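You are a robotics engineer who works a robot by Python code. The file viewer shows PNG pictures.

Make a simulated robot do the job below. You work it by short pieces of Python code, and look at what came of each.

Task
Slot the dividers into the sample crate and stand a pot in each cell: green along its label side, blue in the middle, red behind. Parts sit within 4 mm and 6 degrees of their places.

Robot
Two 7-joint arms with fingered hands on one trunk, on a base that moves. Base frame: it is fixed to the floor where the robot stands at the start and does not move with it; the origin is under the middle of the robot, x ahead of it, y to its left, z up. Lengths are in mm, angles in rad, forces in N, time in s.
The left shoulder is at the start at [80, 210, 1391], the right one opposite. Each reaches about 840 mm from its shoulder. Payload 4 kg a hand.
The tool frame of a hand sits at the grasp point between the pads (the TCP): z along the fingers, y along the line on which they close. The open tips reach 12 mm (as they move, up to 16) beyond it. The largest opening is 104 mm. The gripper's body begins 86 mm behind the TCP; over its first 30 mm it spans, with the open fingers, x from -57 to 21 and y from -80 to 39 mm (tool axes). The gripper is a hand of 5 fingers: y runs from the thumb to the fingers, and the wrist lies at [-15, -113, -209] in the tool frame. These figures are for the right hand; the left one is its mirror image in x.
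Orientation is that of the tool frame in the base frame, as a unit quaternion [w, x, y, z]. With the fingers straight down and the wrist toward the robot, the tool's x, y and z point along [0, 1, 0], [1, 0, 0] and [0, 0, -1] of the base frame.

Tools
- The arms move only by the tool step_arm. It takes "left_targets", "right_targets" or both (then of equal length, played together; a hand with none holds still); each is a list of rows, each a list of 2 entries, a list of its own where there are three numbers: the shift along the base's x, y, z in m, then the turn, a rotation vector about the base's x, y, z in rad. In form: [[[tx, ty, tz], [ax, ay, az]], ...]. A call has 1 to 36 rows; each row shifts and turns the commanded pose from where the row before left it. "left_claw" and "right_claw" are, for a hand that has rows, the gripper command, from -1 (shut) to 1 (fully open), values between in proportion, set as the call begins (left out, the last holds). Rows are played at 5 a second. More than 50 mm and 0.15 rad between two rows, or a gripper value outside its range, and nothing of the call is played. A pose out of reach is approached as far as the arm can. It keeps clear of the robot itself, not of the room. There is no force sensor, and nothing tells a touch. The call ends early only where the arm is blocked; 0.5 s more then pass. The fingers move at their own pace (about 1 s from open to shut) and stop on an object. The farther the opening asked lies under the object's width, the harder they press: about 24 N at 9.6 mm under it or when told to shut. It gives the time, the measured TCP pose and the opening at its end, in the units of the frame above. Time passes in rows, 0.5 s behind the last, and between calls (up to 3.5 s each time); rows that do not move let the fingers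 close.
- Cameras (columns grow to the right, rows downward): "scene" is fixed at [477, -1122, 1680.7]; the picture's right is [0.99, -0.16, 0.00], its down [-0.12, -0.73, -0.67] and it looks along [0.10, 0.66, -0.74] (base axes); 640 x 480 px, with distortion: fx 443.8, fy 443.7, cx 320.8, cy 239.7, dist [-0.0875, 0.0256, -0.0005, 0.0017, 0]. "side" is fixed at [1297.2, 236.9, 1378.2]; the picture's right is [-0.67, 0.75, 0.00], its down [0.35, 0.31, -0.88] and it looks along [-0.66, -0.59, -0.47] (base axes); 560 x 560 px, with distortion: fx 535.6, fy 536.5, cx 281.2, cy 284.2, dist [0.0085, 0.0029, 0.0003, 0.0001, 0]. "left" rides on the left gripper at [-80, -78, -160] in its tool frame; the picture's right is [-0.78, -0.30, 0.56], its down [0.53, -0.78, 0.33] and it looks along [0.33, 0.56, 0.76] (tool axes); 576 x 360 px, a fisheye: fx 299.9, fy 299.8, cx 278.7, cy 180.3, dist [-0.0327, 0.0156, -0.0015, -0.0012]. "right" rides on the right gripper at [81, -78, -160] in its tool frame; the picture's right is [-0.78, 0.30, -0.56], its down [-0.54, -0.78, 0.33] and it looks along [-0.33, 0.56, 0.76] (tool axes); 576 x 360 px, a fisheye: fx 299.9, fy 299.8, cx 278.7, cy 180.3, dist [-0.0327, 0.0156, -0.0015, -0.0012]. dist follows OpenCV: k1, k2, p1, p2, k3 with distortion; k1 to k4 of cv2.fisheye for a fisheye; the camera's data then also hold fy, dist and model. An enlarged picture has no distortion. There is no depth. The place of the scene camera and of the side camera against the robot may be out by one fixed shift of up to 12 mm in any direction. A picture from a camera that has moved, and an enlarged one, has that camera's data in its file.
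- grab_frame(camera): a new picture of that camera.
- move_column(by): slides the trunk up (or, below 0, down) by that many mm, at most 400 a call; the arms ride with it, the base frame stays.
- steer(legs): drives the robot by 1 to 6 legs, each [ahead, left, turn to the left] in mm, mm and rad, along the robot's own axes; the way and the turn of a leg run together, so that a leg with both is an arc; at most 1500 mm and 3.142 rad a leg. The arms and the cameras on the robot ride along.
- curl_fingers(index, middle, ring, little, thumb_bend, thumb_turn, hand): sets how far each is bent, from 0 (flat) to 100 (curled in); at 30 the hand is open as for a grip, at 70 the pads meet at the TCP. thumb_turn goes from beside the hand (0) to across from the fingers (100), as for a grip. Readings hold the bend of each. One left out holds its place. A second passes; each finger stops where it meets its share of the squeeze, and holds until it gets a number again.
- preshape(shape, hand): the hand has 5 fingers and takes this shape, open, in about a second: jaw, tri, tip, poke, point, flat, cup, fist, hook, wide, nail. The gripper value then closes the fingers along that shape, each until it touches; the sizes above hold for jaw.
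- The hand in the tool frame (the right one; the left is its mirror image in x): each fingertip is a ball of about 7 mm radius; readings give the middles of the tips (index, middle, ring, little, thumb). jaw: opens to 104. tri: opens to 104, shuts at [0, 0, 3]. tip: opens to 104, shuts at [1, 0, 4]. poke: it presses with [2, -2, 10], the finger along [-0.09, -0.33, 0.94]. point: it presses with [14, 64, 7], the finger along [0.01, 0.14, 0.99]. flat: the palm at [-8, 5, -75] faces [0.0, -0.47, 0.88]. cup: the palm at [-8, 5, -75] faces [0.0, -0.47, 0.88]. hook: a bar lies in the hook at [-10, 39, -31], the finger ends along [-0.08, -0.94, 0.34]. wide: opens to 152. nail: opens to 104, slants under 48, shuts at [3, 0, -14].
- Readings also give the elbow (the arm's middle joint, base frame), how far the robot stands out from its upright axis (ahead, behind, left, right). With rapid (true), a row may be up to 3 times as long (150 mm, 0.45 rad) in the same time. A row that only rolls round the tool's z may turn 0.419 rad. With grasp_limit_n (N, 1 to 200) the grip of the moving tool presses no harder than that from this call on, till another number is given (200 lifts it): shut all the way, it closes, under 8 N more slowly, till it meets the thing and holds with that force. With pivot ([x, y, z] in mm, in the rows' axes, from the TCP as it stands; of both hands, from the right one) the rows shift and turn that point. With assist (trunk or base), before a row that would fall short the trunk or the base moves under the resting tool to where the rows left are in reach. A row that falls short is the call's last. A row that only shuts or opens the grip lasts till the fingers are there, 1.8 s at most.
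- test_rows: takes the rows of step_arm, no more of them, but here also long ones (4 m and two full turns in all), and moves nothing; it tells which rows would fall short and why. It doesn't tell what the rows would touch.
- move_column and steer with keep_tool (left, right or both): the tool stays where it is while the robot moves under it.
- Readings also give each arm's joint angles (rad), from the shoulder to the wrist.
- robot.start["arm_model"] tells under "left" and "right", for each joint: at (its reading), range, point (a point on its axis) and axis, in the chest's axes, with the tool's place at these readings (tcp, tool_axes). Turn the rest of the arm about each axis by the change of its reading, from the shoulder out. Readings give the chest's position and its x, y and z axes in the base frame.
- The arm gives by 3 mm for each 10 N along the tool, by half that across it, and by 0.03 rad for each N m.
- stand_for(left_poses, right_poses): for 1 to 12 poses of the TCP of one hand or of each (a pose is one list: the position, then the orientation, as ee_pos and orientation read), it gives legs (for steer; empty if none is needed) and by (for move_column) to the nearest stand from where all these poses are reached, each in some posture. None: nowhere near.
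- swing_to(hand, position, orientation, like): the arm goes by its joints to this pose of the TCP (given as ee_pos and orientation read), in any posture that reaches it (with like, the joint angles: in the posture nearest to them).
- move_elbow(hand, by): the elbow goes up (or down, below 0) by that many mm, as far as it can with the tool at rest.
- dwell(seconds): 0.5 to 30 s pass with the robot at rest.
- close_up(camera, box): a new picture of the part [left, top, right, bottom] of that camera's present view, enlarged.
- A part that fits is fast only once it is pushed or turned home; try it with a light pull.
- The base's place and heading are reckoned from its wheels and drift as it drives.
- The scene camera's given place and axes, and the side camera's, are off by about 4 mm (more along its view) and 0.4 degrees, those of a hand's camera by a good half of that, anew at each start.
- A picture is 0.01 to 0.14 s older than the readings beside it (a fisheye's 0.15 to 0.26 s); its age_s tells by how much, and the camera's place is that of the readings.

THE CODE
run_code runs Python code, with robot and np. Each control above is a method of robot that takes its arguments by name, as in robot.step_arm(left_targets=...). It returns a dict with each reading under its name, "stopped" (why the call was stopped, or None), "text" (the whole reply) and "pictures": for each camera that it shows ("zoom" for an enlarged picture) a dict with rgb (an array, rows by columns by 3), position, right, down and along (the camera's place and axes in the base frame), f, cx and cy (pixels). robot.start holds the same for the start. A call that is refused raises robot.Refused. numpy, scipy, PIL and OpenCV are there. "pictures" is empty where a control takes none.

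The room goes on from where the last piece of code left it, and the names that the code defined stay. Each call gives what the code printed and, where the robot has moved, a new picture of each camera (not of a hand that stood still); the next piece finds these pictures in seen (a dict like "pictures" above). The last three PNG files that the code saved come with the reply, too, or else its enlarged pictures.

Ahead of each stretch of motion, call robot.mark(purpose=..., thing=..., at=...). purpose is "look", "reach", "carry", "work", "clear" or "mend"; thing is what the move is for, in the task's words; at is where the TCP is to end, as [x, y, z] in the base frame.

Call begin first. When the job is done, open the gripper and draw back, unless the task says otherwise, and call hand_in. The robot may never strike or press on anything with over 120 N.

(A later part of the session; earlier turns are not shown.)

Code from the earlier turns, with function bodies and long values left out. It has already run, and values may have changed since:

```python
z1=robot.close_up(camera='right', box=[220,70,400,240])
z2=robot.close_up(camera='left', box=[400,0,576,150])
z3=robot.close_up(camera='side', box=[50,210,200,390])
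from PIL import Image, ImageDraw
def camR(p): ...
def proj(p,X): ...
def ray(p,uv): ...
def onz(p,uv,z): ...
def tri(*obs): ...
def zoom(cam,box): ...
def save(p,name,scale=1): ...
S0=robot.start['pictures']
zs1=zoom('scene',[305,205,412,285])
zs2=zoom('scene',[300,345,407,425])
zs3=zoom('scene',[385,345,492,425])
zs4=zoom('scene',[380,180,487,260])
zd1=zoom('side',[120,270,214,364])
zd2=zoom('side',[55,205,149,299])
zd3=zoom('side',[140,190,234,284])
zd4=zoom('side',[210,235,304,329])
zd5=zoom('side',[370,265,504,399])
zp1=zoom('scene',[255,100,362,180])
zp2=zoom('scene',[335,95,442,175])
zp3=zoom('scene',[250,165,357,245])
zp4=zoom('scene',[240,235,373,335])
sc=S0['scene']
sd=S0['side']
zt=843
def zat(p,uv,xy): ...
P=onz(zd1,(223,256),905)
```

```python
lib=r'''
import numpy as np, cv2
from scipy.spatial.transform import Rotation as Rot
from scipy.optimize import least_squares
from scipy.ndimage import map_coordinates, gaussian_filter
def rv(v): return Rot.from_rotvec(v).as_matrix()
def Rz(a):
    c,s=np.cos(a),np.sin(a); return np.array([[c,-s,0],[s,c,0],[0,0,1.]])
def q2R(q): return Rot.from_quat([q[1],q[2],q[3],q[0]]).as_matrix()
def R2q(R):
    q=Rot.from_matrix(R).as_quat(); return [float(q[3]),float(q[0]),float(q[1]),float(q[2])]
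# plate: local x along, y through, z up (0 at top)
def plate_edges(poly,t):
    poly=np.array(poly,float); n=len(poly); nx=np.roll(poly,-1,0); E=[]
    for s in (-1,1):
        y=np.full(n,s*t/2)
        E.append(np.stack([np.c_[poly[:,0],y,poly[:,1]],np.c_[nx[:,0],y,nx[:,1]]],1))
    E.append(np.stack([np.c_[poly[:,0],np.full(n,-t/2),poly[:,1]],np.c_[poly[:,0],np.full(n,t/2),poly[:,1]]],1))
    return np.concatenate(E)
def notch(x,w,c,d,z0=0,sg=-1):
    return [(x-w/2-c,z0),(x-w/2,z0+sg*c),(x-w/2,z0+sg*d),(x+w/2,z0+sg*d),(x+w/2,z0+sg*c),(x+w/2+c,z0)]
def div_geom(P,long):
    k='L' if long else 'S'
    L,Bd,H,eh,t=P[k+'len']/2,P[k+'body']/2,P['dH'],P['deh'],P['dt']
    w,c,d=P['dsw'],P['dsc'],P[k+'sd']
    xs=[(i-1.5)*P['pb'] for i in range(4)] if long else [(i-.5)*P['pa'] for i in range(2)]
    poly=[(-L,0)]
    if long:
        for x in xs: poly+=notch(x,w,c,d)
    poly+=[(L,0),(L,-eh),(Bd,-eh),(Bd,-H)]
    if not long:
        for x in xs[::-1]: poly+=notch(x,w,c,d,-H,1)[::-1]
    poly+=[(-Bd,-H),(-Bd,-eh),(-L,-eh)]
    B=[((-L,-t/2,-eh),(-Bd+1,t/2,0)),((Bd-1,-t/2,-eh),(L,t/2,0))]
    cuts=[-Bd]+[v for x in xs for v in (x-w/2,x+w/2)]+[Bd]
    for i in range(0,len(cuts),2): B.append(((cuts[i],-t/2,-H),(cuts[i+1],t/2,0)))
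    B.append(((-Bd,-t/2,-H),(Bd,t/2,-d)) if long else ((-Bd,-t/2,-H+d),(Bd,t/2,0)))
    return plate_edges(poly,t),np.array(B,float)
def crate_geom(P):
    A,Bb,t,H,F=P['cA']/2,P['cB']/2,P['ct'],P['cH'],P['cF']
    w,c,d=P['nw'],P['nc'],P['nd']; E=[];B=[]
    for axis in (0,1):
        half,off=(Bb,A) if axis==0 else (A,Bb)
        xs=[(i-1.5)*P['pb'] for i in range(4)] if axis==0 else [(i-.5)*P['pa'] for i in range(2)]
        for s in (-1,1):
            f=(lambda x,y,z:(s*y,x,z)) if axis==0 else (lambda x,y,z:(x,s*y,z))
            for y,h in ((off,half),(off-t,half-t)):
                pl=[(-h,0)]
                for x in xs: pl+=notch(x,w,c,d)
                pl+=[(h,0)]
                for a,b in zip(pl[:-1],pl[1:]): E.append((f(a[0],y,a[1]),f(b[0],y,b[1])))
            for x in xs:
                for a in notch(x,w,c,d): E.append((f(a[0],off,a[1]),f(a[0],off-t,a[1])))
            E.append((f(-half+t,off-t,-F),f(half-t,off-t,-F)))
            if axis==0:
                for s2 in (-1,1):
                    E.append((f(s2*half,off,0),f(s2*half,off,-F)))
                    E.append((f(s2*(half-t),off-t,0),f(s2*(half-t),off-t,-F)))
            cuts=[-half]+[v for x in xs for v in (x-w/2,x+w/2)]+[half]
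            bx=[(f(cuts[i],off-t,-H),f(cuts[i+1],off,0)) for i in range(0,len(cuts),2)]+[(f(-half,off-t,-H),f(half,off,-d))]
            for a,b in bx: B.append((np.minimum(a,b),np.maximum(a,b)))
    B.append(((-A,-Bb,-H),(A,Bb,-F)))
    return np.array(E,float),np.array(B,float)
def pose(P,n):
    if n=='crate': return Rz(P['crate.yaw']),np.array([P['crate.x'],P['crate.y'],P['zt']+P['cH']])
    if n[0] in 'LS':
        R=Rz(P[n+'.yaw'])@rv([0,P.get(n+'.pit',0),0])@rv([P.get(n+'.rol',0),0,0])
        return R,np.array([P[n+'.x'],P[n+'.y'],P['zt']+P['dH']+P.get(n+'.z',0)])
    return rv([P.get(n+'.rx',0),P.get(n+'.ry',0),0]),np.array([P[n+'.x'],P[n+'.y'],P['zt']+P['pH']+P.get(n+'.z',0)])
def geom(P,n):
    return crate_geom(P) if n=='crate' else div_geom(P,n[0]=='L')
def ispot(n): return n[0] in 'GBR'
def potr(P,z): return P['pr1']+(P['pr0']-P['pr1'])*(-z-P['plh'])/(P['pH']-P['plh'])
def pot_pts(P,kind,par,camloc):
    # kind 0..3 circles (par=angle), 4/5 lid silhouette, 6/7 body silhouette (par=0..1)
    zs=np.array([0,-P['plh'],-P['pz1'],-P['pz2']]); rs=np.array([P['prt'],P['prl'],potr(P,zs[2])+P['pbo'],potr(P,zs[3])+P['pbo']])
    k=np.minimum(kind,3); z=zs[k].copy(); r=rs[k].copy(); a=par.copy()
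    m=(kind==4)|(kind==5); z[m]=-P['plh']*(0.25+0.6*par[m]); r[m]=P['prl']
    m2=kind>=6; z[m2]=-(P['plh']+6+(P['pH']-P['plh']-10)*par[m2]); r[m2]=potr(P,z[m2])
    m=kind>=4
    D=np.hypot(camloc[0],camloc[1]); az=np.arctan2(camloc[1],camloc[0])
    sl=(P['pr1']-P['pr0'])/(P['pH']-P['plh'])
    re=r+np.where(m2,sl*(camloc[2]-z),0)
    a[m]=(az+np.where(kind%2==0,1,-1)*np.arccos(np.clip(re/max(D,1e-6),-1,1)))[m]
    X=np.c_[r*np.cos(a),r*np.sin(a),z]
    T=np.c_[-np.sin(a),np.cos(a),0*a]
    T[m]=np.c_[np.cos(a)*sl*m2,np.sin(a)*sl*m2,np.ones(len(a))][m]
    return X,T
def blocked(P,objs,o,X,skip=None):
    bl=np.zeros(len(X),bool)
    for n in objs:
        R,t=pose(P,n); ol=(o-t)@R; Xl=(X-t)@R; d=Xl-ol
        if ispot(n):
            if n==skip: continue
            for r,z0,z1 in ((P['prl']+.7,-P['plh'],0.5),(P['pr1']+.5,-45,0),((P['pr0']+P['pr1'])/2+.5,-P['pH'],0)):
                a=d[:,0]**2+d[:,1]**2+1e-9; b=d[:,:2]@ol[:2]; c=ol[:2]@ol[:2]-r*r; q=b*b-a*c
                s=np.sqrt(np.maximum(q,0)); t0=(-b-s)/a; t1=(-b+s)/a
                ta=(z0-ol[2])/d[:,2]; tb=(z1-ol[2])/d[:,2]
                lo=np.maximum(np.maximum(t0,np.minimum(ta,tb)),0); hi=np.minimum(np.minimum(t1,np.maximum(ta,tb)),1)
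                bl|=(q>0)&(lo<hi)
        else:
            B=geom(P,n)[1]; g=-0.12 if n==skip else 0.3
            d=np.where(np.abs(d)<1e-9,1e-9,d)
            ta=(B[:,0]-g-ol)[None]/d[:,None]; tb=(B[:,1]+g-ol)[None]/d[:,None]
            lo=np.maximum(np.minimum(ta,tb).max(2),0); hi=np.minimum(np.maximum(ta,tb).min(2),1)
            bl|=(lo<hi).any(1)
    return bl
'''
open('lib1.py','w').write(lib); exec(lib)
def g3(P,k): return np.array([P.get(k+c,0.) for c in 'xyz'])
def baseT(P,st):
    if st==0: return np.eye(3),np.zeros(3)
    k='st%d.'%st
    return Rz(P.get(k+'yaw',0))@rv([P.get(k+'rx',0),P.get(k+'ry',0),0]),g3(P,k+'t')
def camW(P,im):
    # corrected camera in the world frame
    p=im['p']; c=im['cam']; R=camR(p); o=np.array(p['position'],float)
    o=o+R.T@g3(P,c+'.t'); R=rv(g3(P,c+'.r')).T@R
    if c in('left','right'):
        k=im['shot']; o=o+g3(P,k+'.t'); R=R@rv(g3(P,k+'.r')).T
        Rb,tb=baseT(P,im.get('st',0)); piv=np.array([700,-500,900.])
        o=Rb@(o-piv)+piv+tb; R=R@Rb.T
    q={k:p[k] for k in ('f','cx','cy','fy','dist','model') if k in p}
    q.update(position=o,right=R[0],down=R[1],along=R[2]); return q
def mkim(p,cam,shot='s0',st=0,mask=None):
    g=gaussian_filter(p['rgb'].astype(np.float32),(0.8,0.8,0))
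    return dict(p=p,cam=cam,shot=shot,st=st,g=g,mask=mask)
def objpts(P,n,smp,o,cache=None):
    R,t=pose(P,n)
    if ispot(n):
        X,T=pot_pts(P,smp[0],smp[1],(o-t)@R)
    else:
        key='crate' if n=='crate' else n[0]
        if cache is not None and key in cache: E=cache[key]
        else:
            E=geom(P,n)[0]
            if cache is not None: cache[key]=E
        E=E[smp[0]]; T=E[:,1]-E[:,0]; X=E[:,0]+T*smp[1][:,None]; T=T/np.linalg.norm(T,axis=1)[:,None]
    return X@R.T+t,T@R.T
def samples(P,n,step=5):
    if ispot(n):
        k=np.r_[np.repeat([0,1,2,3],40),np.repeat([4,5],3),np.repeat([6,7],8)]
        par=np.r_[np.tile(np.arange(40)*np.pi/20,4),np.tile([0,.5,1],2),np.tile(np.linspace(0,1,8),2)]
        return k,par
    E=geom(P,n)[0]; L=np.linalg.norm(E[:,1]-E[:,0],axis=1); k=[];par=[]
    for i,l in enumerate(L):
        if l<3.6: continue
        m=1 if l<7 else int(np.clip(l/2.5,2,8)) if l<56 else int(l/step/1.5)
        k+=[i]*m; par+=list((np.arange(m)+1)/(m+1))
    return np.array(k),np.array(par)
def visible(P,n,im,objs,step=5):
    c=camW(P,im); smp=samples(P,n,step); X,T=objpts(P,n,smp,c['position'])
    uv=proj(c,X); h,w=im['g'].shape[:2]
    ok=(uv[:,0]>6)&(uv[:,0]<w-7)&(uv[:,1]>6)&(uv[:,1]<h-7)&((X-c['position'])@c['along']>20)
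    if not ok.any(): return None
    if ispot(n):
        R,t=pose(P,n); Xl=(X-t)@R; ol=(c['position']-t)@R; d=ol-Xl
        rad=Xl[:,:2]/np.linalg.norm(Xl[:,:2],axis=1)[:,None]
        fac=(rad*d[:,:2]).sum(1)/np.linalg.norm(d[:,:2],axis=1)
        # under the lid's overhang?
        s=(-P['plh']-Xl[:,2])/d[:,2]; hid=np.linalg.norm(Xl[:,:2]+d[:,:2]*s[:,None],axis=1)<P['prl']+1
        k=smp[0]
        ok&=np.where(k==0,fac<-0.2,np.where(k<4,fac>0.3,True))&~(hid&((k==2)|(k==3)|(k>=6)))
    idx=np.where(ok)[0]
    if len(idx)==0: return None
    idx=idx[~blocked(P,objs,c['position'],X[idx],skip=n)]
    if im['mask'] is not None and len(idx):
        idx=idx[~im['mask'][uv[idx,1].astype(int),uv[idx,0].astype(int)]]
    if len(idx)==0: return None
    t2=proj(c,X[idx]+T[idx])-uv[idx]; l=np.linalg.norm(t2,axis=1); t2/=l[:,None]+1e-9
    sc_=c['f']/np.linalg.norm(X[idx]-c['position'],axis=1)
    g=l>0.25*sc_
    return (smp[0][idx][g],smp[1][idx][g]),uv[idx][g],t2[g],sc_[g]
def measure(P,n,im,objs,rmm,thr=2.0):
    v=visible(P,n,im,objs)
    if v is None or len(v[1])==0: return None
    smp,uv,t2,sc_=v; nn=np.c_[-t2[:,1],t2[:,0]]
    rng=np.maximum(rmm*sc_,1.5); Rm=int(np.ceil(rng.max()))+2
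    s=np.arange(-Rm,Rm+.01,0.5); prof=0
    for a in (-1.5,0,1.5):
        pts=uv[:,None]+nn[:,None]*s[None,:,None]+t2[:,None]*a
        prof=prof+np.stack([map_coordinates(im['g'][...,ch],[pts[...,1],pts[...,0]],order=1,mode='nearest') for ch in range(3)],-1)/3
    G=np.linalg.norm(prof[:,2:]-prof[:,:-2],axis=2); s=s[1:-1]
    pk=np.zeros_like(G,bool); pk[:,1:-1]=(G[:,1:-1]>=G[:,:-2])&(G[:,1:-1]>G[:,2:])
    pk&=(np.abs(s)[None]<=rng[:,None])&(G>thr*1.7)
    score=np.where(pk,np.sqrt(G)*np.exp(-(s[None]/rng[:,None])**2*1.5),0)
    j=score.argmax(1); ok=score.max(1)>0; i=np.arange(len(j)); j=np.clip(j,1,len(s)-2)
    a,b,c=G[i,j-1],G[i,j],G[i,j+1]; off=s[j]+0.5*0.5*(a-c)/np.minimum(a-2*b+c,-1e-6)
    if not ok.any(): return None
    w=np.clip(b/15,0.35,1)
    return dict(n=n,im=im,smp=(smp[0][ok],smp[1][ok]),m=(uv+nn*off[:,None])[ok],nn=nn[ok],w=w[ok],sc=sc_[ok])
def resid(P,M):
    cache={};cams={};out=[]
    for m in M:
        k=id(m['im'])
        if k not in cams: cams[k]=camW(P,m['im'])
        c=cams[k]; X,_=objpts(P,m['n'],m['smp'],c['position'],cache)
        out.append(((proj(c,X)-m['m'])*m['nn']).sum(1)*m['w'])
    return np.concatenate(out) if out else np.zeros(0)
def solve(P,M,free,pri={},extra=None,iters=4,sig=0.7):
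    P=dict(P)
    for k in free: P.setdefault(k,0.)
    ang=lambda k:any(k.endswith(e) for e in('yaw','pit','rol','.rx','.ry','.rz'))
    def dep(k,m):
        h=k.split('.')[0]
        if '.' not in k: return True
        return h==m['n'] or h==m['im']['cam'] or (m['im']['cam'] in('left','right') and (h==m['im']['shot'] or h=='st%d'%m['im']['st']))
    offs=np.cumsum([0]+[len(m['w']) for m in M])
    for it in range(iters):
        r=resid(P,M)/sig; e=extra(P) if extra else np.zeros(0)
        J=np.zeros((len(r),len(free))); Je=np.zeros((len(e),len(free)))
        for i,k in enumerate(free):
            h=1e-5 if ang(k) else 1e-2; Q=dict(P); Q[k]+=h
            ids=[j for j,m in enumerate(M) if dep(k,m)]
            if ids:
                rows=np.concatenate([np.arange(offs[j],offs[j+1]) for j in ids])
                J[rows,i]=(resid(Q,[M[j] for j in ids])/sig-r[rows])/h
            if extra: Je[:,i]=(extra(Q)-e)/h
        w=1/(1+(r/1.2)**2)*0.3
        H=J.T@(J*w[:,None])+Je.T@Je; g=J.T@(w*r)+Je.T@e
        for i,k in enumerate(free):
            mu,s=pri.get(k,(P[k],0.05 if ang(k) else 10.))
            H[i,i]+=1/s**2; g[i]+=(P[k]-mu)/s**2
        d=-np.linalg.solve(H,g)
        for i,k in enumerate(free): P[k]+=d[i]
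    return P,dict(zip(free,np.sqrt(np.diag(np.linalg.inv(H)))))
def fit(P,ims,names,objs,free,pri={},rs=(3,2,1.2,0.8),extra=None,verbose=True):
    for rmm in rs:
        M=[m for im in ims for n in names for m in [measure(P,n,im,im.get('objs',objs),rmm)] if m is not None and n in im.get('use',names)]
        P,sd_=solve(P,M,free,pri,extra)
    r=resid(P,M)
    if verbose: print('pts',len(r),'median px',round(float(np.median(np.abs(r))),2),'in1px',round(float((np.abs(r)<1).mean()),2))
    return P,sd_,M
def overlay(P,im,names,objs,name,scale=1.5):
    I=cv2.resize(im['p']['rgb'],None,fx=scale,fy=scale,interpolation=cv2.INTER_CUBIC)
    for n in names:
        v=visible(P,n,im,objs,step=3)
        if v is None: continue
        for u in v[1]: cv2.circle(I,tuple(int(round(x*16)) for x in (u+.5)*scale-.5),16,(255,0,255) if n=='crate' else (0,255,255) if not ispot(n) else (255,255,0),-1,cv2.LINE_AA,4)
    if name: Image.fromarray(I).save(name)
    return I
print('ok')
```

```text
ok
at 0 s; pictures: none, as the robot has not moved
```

```python
P=dict(zt=850.,cA=245.,cB=400.,ct=6.,cH=55.,cF=49.,nw=5.,nc=2.,nd=16.,pa=78.,pb=78.,
 Llen=404.,Lbody=385.,Slen=248.,Sbody=230.,dH=49.,deh=16.,dt=4.,dsw=5.,dsc=2.,Lsd=25.,Ssd=25.,
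 pH=85.,plh=13.,pz1=34.,pz2=63.,prt=28.,prl=28.,pr1=26.5,pr0=22.5,pbo=0.2)
P.update({'crate.x':697.,'crate.y':-615.,'crate.yaw':-0.16})
hy=np.pi/2-0.16
# L1 next to the crate, L2 behind it; Sa near side, Sb left of crate, Sc right of crate, Sd at table's near edge
for n,(x,y,a) in dict(L1=(834,-650,hy),L2=(880,-520,hy),Sa=(560,-520,hy),Sb=(620,-365,-0.16),Sc=(635,-838,-0.16),Sd=(500,-140,hy)).items():
    P[n+'.x'],P[n+'.y'],P[n+'.yaw']=x,y,a
IM={k:mkim(v,'scene') for k,v in dict(zs1=zs1,zs2=zs2,zs3=zs3,zs4=zs4,zp1=zp1,zp2=zp2,zp3=zp3,zp4=zp4).items()}
IM.update({k:mkim(v,'side') for k,v in dict(zd1=zd1,zd2=zd2,zd3=zd3,zd4=zd4,zd5=zd5).items()})
IM['zr']=mkim(z1['pictures']['zoom'],'right','r0'); IM['zl']=mkim(z2['pictures']['zoom'],'left','l0'); IM['zd6']=mkim(z3['pictures']['zoom'],'side')
def cpt(sa,sb,z=0,inner=0): return lambda P:('crate',(sa*(P['cA']/2-inner*P['ct']),sb*(P['cB']/2-inner*P['ct']),z if not isinstance(z,str) else -P[z]))
def dpt(n,s,side,z=0,body=False): return lambda P:(n,(s*P[n[0]+('body' if body else 'len')]/2,side*P['dt']/2,z if not isinstance(z,str) else -P[z]))
def ppt(n): return lambda P:(n,(0,0,0))
def npt(sb,i,s): return lambda P:('crate',((i-.5)*P['pa']+s*P['nw']/2,sb[0]*(P['cB']/2-sb[1]*P['ct']),-P['nd']))
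def nlt(sa,i,s): return lambda P:('crate',(sa[0]*(P['cA']/2-sa[1]*P['ct']),(i-1.5)*P['pb']+s*P['nw']/2,-P['nd']))
# plates along the table: local y=+1 is the robot side; plates across: local y=+1 is the left side
man=[('zs1',(125.5,134),cpt(-1,1)),('zd4',(357,225),cpt(-1,1)),('zs4',(279,282.5),cpt(1,1)),('zd1',(223,256),cpt(1,1)),
('zs3',(446,243),cpt(1,-1)),('zd2',(109,208.5),cpt(1,-1)),('zs2',(169,250),cpt(-1,-1)),('zd3',(187,153.5),cpt(-1,-1)),
('zs2',(168,318),cpt(-1,-1,'cH')),('zs3',(409,310),cpt(1,-1,'cH')),('zd1',(243,413),cpt(1,1,'cH')),
('zd3',(192,271),cpt(-1,-1,'cF',1)),('zs4',(249,372),cpt(1,1,'cF',1)),('zs1',(141,224),cpt(-1,1,'cF',1)),
('zs1',(138,142),cpt(-1,1,0,1)),('zs4',(270,291),cpt(1,1,0,1)),('zs3',(427,229),cpt(1,-1,0,1)),('zs2',(184,235),cpt(-1,-1,0,1)),
('zs1',(325,168),npt((1,1),0,-1)),('zs1',(334,168),npt((1,1),0,1)),('zs1',(517,168),npt((1,1),1,-1)),('zs1',(526,168),npt((1,1),1,1)),
('zs2',(426,271),npt((-1,0),0,-1)),('zs2',(438,271),npt((-1,0),0,1)),('zd2',(329,200),npt((-1,1),1,1)),('zd2',(338,198),npt((-1,1),1,-1)),
('zd3',(277,251),nlt((-1,1),0,-1)),('zd3',(380,311),nlt((-1,1),1,-1)),('zd3',(492,378),nlt((-1,1),2,-1)),('zd4',(198,184),nlt((-1,1),3,-1)),
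('zs3',(392,347),dpt('Sc',1,-1)),('zd2',(141,181),dpt('Sc',1,-1)),('zs2',(83,357),dpt('Sc',-1,-1)),('zd3',(208,130),dpt('Sc',-1,-1)),
('zs2',(109,415),dpt('Sc',-1,-1,'dH',1)),('zs3',(334,404),dpt('Sc',1,-1,'dH',1)),('zs2',(84,376),dpt('Sc',-1,-1,'deh')),
('zs1',(436,80),dpt('Sb',1,1)),('zd4',(91,401),dpt('Sb',1,1)),('zd4',(119,532),dpt('Sb',1,1,'dH',1)),('zd4',(92,446),dpt('Sb',1,1,'deh')),
('zs3',(518,299),dpt('L1',-1,-1)),('zd2',(44,222),dpt('L1',-1,-1)),('zs4',(332,312),dpt('L1',1,-1)),('zd1',(142,277),dpt('L1',1,-1)),('zs3',(473,335),dpt('L1',-1,-1,'dH',1)),
('zs4',(312,56),dpt('L2',1,-1)),('zd2',(121,388),dpt('L2',-1,-1)),('zd6',(447,476),dpt('L2',1,-1)),('zd6',(447,550),dpt('L2',1,-1,'dH',1)),
('zs1',(58,148.5),dpt('Sa',1,-1)),('zd4',(415,212),dpt('Sa',1,-1)),('zp4',(355,400),dpt('Sa',-1,-1)),('zd3',(437,257),dpt('Sa',-1,-1)),
('zp1',(132,201),dpt('Sd',1,-1)),('zd5',(510,303),dpt('Sd',1,-1)),('zp3',(111,138),dpt('Sd',-1,-1)),('zd5',(36,65),dpt('Sd',-1,-1)),
('zr',(275,53),cpt(1,1)),('zr',(132,232),cpt(-1,1)),('zr',(178,97),dpt('Sb',1,-1)),('zr',(111,267),dpt('Sa',1,1)),
('zl',(243,470),cpt(-1,1)),('zl',(150,377),cpt(1,1)),('zl',(268,549),dpt('Sb',-1,-1))]
IM['sc']=mkim(sc,'scene'); IM['sd']=mkim(sd,'side'); IM['l0']=mkim(S0['left'],'left','l0'); IM['r0']=mkim(S0['right'],'right','r0')
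potuv=dict(G1=((291,127.5),(466,322)),G2=((292.5,157.5),(391,290)),B1=((292.5,187),(341,266)),G3=((328,193.5),(296,276)),G4=((277,223),(309,242)),
 B2=((281.5,253),(275,231)),R1=((285,296),(240,217)),B3=((297.5,355),(200,205)),R2=((334.5,143),(374,328)),B4=((363.5,142),(336,348)),R3=((358,162),(306,317)),
 G5=((398,159.5),(255,345)),R4=((413,141),(262,388)),R5=((404.5,110.5),(351,460)),B5=((409,191.5),(202,313)))
for n,(a,b) in potuv.items():
    X=onz(sc,a,935); P[n+'.x'],P[n+'.y']=X[:2]
    man+=[('sc',a,ppt(n)),('sd',b,ppt(n))]
man+=[('l0',(305,213),ppt('G1')),('l0',(393,168),ppt('G2')),('l0',(466,128),ppt('B1')),('l0',(330,125),ppt('R2')),('l0',(365,75),ppt('R3')),('l0',(240,86),ppt('R5')),
('r0',(194,107),ppt('B1')),('r0',(141,60),ppt('G2')),('r0',(243,173),ppt('G4')),('r0',(290,205),ppt('B2')),('r0',(234,88),ppt('G3'))]
pots=list(potuv); divs=['L1','L2','Sa','Sb','Sc','Sd']; objs=['crate']+divs+pots
def manres(P,man):
    out=[];cams={}
    for k,uv,f in man:
        n,x=f(P); R,t=pose(P,n)
        if k not in cams: cams[k]=camW(P,IM[k])
        out+=list((proj(cams[k],R@np.array(x)+t)[0]-uv)/1.2)
    return np.array(out)
campar=[c+'.'+a+b for c in('scene','side','left','right') for a in 'tr' for b in 'xyz']
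pri={}
for k in campar:
    fx=k.startswith('s')
    pri[k]=(0,(7 if fx else 1.5) if '.t' in k else (0.005 if fx else 0.003))
objpar=[n+'.'+k for n in objs for k in (('x','y') if ispot(n) else ('x','y','yaw'))]
dimpar=['zt','cA','cB','ct','cH','cF','nw','nd','pa','pb','Llen','Lbody','Slen','Sbody','dH','deh','pH']
pri['Sb.yaw']=(-0.16,0.02)
P,s_=solve(P,[],campar+objpar+dimpar,pri,extra=lambda P:manres(P,man),iters=6)
r=manres(P,man).reshape(-1,2)*1.2
for m,e in zip(man,r):
    if np.abs(e).max()>2: print(m[0],m[1],e)
print({k:round(P[k],2) for k in dimpar}); print({k:round(P[k],4) for k in campar})
for k in ('zs1','zd4','zd6'): overlay(P,IM[k],objs,objs,'o_%s.png'%k)
```

```text
zs1 (141, 224) [-3.68  0.5 ]
zr (111, 267) [-2.08  1.73]
zl (243, 470) [-2.23 -3.26]
zl (268, 549) [1.84 4.26]
{'zt': np.float64(852.21), 'cA': np.float64(242.81), 'cB': np.float64(398.53), 'ct': np.float64(4.92), 'cH': np.float64(53.95), 'cF': np.float64(49.64), 'nw': np.float64(3.72), 'nd': np.float64(15.84), 'pa': np.float64(77.49), 'pb': np.float64(77.72), 'Llen': np.float64(402.45), 'Lbody': np.float64(386.91), 'Slen': np.float64(246.7), 'Sbody': np.float64(231.45), 'dH': np.float64(48.93), 'deh': np.float64(15.32), 'pH': np.float64(84.04)}
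{'scene.tx': np.float64(2.9278), 'scene.ty': np.float64(3.4336), 'scene.tz': np.float64(-3.222), 'scene.rx': np.float64(-0.0054), 'scene.ry': np.float64(0.0025), 'scene.rz': np.float64(0.0095), 'side.tx': np.float64(-3.3273), 'side.ty': np.float64(-6.144), 'side.tz': np.float64(5.417), 'side.rx': np.float64(0.0006), 'side.ry': np.float64(0.0), 'side.rz': np.float64(-0.002), 'left.tx': np.float64(-0.753), 'left.ty': np.float64(0.9769), 'left.tz': np.float64(0.5681), 'left.rx': np.float64(-0.0026), 'left.ry': np.float64(-0.0018), 'left.rz': np.float64(0.0004), 'right.tx': np.float64(0.7174), 'right.ty': np.float64(0.1013), 'right.tz': np.float64(0.215), 'right.rx': np.float64(0.0008), 'right.ry': np.float64(0.0003), 'right.rz': np.float64(-0.0018)}
at 0 s; pictures: o_zs1.png, o_zd4.png, o_zd6.png
```

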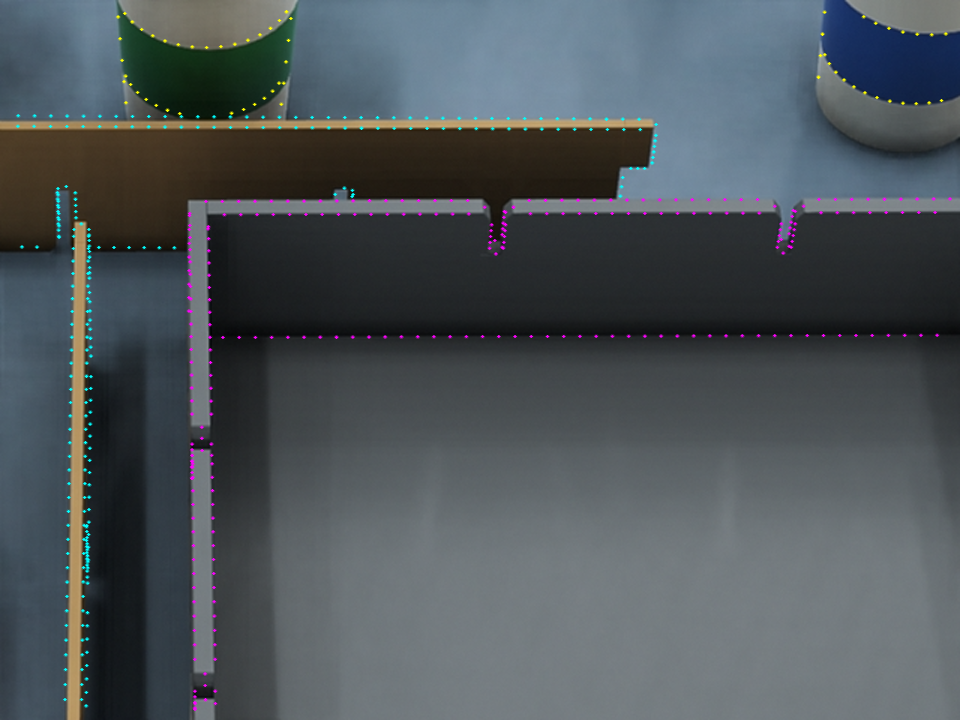

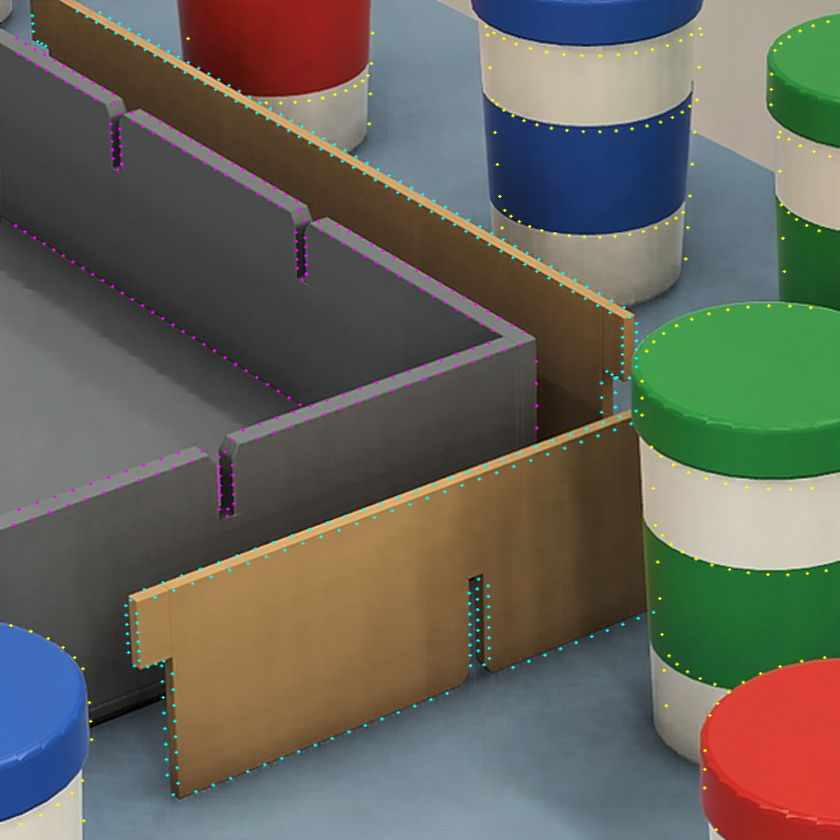

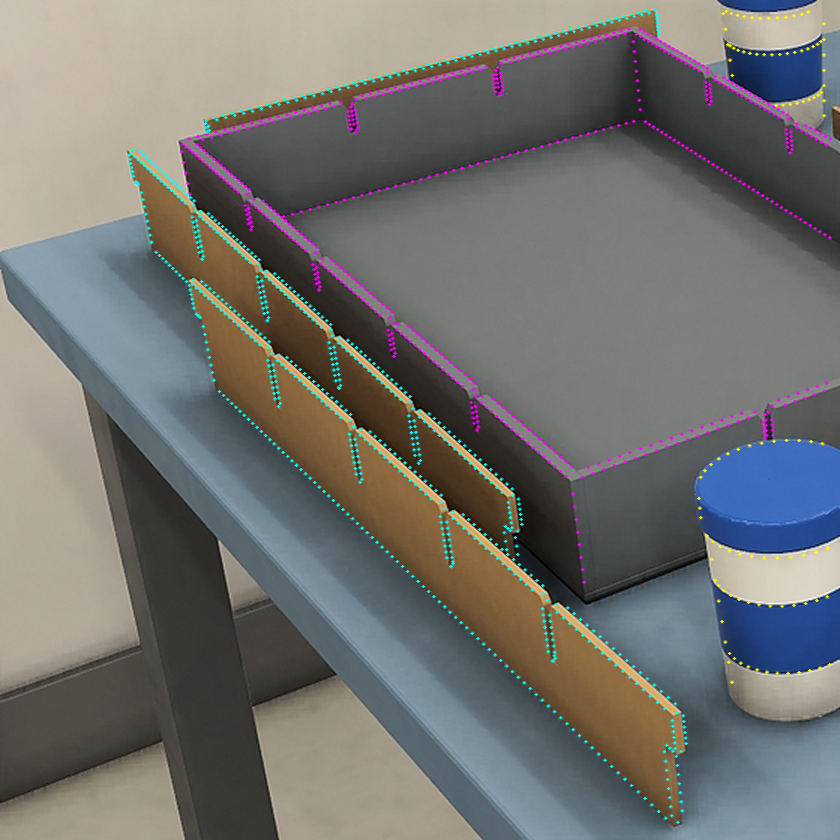

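```python
P.update(dt=3.,dsw=3.8,nw=3.8)
ex={}
for i,b in enumerate([[300,275,407,355],[385,265,492,345],[240,320,347,400],[335,150,442,230]]): ex['xs%d'%i]=mkim(zoom('scene',b),'scene')
for i,b in enumerate([[110,300,230,420],[225,325,345,445],[300,300,420,420],[300,430,410,540],[205,195,299,289],[300,245,420,365]]): ex['xd%d'%i]=mkim(zoom('side',b),'side')
IM.update(ex)
HZ={}
for i,b in enumerate([[280,90,400,210],[340,140,480,280],[380,40,500,160],[290,20,400,130]]): HZ['hl%d'%i]=mkim(zoom('left',b),'left','l0')
for i,b in enumerate([[40,20,170,150],[150,60,270,180],[195,140,315,260]]): HZ['hr%d'%i]=mkim(zoom('right',b),'right','r0')
fx=[v for k,v in IM.items() if v['cam'] in('scene','side') and k not in('sc','sd','zd6')]
fxpar=[k for k in campar if k.startswith('s')]
dim2=['cA','cB','ct','cF','nw','nc','nd','pa','pb','Llen','Lbody','Slen','Sbody','dH','deh','dt','dsw','Lsd','Ssd','pH','plh','pz1','pz2','prt','prl','pr1','pr0','zt','cH']
import time; t0=time.time()
P,s_,M=fit(P,fx,objs,objs,campar+objpar+dim2,pri,rs=(2.5,1.5,1.0,0.7),extra=lambda P:manres(P,man)*0.3)
print(time.time()-t0)
print({k:round(float(P[k]),2) for k in dim2}); print({k:round(float(P[k]),4) for k in campar})
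for k in ('zs1','zd4','zd2'): overlay(P,IM[k],objs,objs,'o_%s.png'%k)
```

```text
pts 8098 median px 0.12 in1px 0.98
84.0126965045929
{'cA': 243.18, 'cB': 398.91, 'ct': 4.92, 'cF': 50.0, 'nw': 3.63, 'nc': 2.11, 'nd': 16.18, 'pa': 77.82, 'pb': 77.76, 'Llen': 402.75, 'Lbody': 387.21, 'Slen': 247.26, 'Sbody': 231.75, 'dH': 49.96, 'deh': 15.86, 'dt': 3.0, 'dsw': 3.79, 'Lsd': 25.57, 'Ssd': 25.6, 'pH': 85.33, 'plh': 11.42, 'pz1': 33.38, 'pz2': 63.16, 'prt': 28.03, 'prl': 28.24, 'pr1': 26.94, 'pr0': 23.31, 'zt': 849.84, 'cH': 54.93}
{'scene.tx': 4.7356, 'scene.ty': 4.4489, 'scene.tz': -2.8076, 'scene.rx': -0.0057, 'scene.ry': 0.0021, 'scene.rz': 0.0075, 'side.tx': -2.3059, 'side.ty': -5.0339, 'side.tz': 5.0705, 'side.rx': 0.0002, 'side.ry': -0.0016, 'side.rz': -0.0032, 'left.tx': -0.4556, 'left.ty': 0.5947, 'left.tz': 0.3074, 'left.rx': -0.0015, 'left.ry': -0.0012, 'left.rz': 0.0001, 'right.tx': 0.2793, 'right.ty': -0.0369, 'right.tz': 0.0584, 'right.rx': 0.0003, 'right.ry': 0.0002, 'right.rz': -0.0004}
at 0 s; pictures: o_zs1.png, o_zd4.png, o_zd2.png
```

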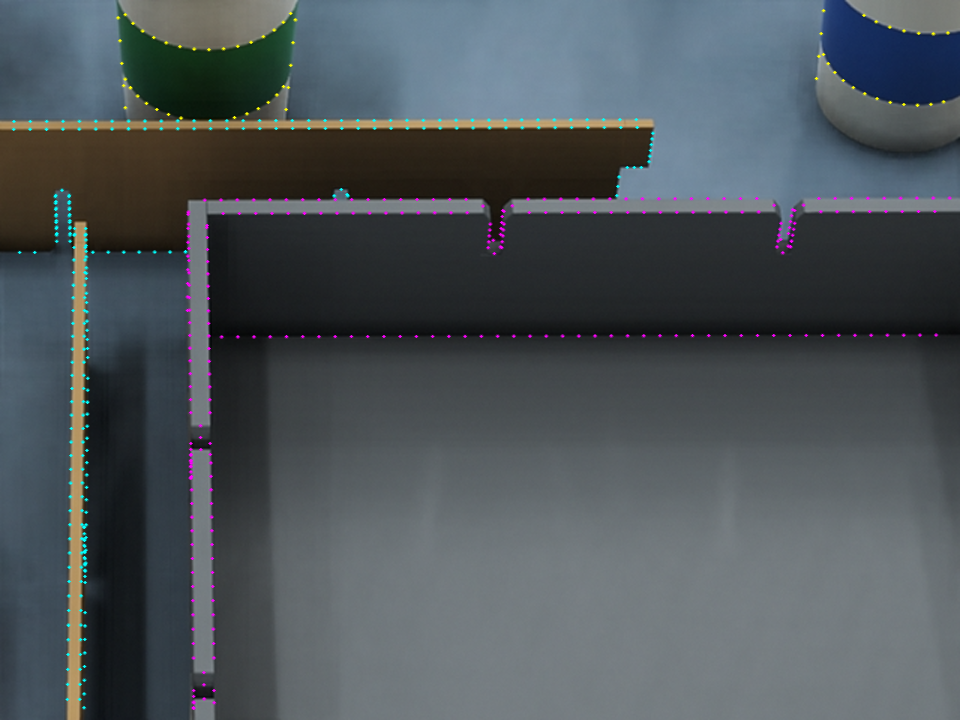

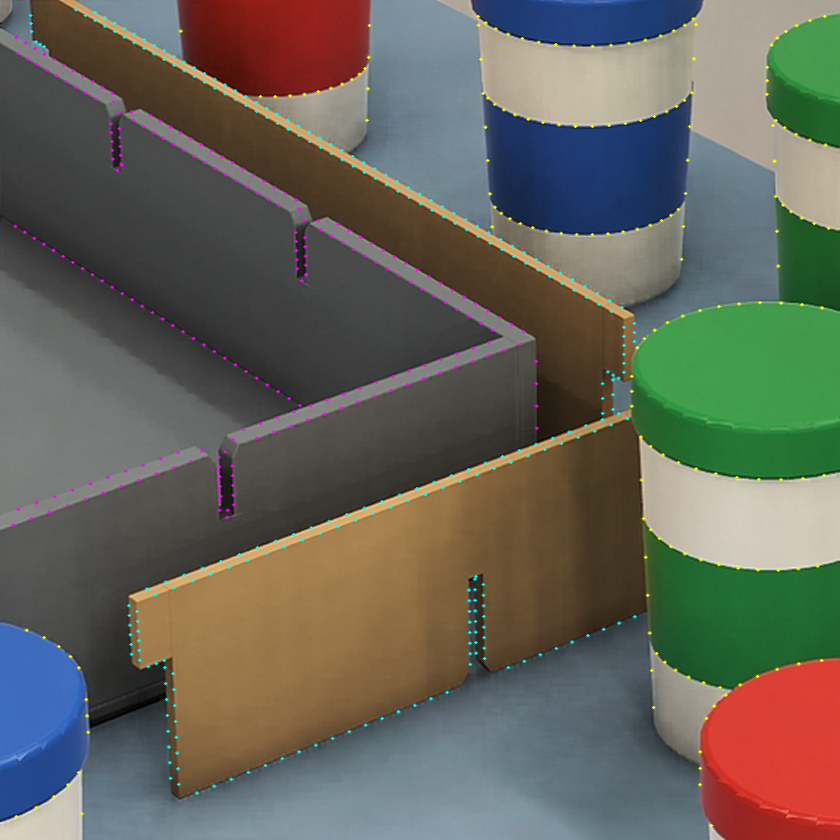

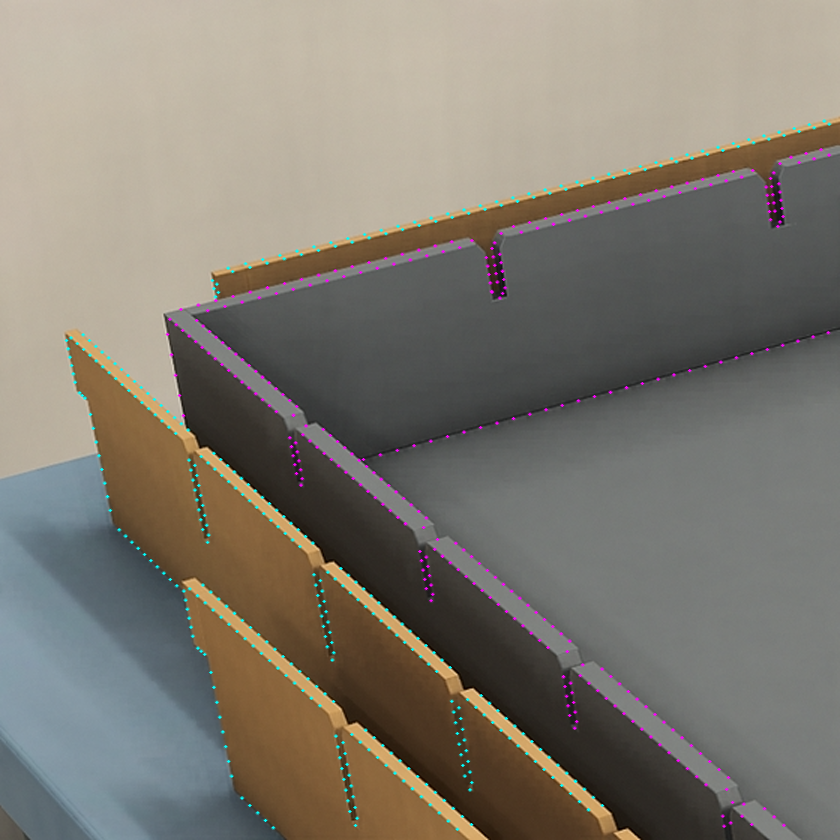

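```python
def toC(X,P_=None):
    Q=P_ or P; R,t=pose(Q,'crate'); return (np.array(X)-[t[0],t[1],0])@R
print('crate',P['crate.x'],P['crate.y'],P['crate.yaw'])
for n in divs+pots:
    R,t=pose(P,n); print(n,t,toC(t), round(np.degrees(P[n+'.yaw']-P['crate.yaw']),2) if not ispot(n) else '')
c=camW(P,IM['sc'])
tc=[toC(onz(c,uv,850)) for uv in ((273,107),(419,107),(500,424),(235,426))]; print('table',tc)
print('robot',toC([0,0,0]))
for uv in ((283,478),(417,478)): print('leg px',toC(onz(c,uv,300)))
print('base outline',[toC(onz(c,uv,250)).round() for uv in ((218,258),(226,300),(180,345),(135,350),(97,315),(143,243),(185,238))])
print('fence foot',[toC(onz(c,uv,0)).round() for uv in ((217,212),(260,212),(178,198))])
import matplotlib; matplotlib.use('Agg'); import matplotlib.pyplot as plt
def planview(P,name,extra=None):
    fig,ax=plt.subplots(figsize=(14,7))
    f=lambda X:(-toC(X,P)[...,1],toC(X,P)[...,0])
    for n in objs:
        R,t=pose(P,n)
        if ispot(n):
            ax.add_patch(plt.Circle(f(t),28.2,color=dict(G='g',B='b',R='r')[n[0]],alpha=.5))
        else:
            for e in geom(P,n)[0]: ax.plot(*f(e@R.T+t),'k' if n=='crate' else 'orange',lw=.6)
        ax.text(*f(t),n)
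    T=np.array(tc+tc[:1]); ax.plot(-T[:,1],T[:,0],'c')
    if extra: extra(ax)
    ax.set_aspect('equal'); ax.grid(alpha=.3); fig.tight_layout(); fig.savefig(name,dpi=80); plt.close(fig)
planview(P,'plan.png')
zb=zoom('scene',[80,180,280,400])
Image.fromarray(zb['rgb']).save('base.png')
```

```text
crate 697.2301168820821 -627.0879110289034 -0.16390727815414238
L1 [ 833.09 -663.63  899.8 ] [140.   -13.88 899.8 ] 89.99
L2 [ 881.   -514.22  899.8 ] [162.89 141.35 899.8 ] 91.25
Sa [ 560.39 -531.21  899.8 ] [-150.65   72.27  899.8 ] 90.0
Sb [ 619.28 -378.58  899.8 ] [-117.46  232.46  899.8 ] 0.01
Sc [ 635.76 -848.97  899.8 ] [ -24.44 -228.94  899.8 ] 0.1
Sd [ 506.42 -118.2   899.8 ] [-271.29  470.93  899.8 ] 88.93
G1 [572.74 -26.01 935.17] [-220.9   572.71  935.17] 
G2 [ 559.09 -170.07  935.17] [-210.86  428.35  935.17] 
B1 [ 544.05 -288.87  935.17] [-206.32  308.69  935.17] 
G3 [ 629.89 -326.31  935.17] [-115.52  285.75  935.17] 
G4 [ 493.05 -406.86  935.17] [-237.38  183.96  935.17] 
B2 [ 494.83 -500.12  935.17] [-220.4    92.24  935.17] 
R1 [ 488.87 -617.15  935.17] [-207.19  -24.19  935.17] 
B3 [ 497.16 -749.61  935.17] [-177.4  -153.53  935.17] 
R2 [ 683.91 -122.32  935.17] [-95.51 495.82 935.17] 
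B4 [ 765.68 -133.87  935.17] [-12.95 497.77 935.17] 
R3 [ 729.78 -220.33  935.17] [-34.26 406.62 935.17] 
G5 [ 837.54 -228.59  935.17] [ 73.41 416.06 935.17] 
R4 [ 904.37 -151.43  935.17] [126.74 503.08 935.17] 
R5 [926.61   4.48 935.17] [123.25 660.53 935.17] 
B5 [ 830.45 -353.94  935.17] [ 86.87 291.23 935.17] 
table [array([-298.97,  820.81,  850.  ]), array([204.79, 819.35, 850.  ]), array([ 198.49, -252.34,  850.  ]), array([-293.36, -252.48,  850.  ])]
robot [-790.21  504.91    0.  ]
leg px [-245.3  -217.06  300.  ]
leg px [ 138.73 -218.84  300.  ]
base outline [array([-566.,  640.,  250.]), array([-503.,  430.,  250.]), array([-645.,  234.,  250.]), array([-806.,  212.,  250.]), array([-996.,  357.,  250.]), array([-911.,  724.,  250.]), array([-730.,  753.,  250.])]
fence foot [array([-697., 1165.,    0.]), array([-464., 1163.,    0.]), array([-936., 1278.,    0.])]
Traceback (most recent call last):
  File "code13", line 13, in <module>
    import matplotlib; matplotlib.use('Agg'); import matplotlib.pyplot as plt
    ^^^^^^^^^^^^^^^^^
ModuleNotFoundError: No module named 'matplotlib'
at 0 s; pictures: none, as the robot has not moved
```

```python
def planview(P,name,pts=(),sc_=1.1,o=(860,260),size=(1300,680)):
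    I=np.full((size[1],size[0],3),255,np.uint8)
    def f(X,c=True):
        x=toC(X,P) if c else X; return (int((o[0]-x[1])*sc_),int((o[1]-x[0])*sc_))
    for n in objs:
        R,t=pose(P,n)
        if ispot(n): cv2.circle(I,f(t),int(28.2*sc_),dict(G=(90,200,90),B=(110,130,255),R=(255,110,110))[n[0]],-1,cv2.LINE_AA)
        else:
            for e in geom(P,n)[0]: cv2.line(I,f(R@e[0]+t),f(R@e[1]+t),(0,0,0) if n=='crate' else (230,140,0),1)
        cv2.putText(I,n,f(t),0,.5,(0,0,0),1,cv2.LINE_AA)
    for a,b in zip(tc,tc[1:]+tc[:1]): cv2.line(I,f(a,0),f(b,0),(0,150,200),1)
    for X,r in pts: cv2.circle(I,f(X),int(r*sc_),(150,0,150),1,cv2.LINE_AA)
    Image.fromarray(I).save(name)
planview(P,'plan.png')
zb=zoom('scene',[80,180,340,400]); save(zb,'base.png',1.3)
zb2=zoom('right',[0,60,380,360]); save(zb2,'base2.png',1.3)
```

```text
at 0 s; pictures: plan.png, base.png, base2.png
```

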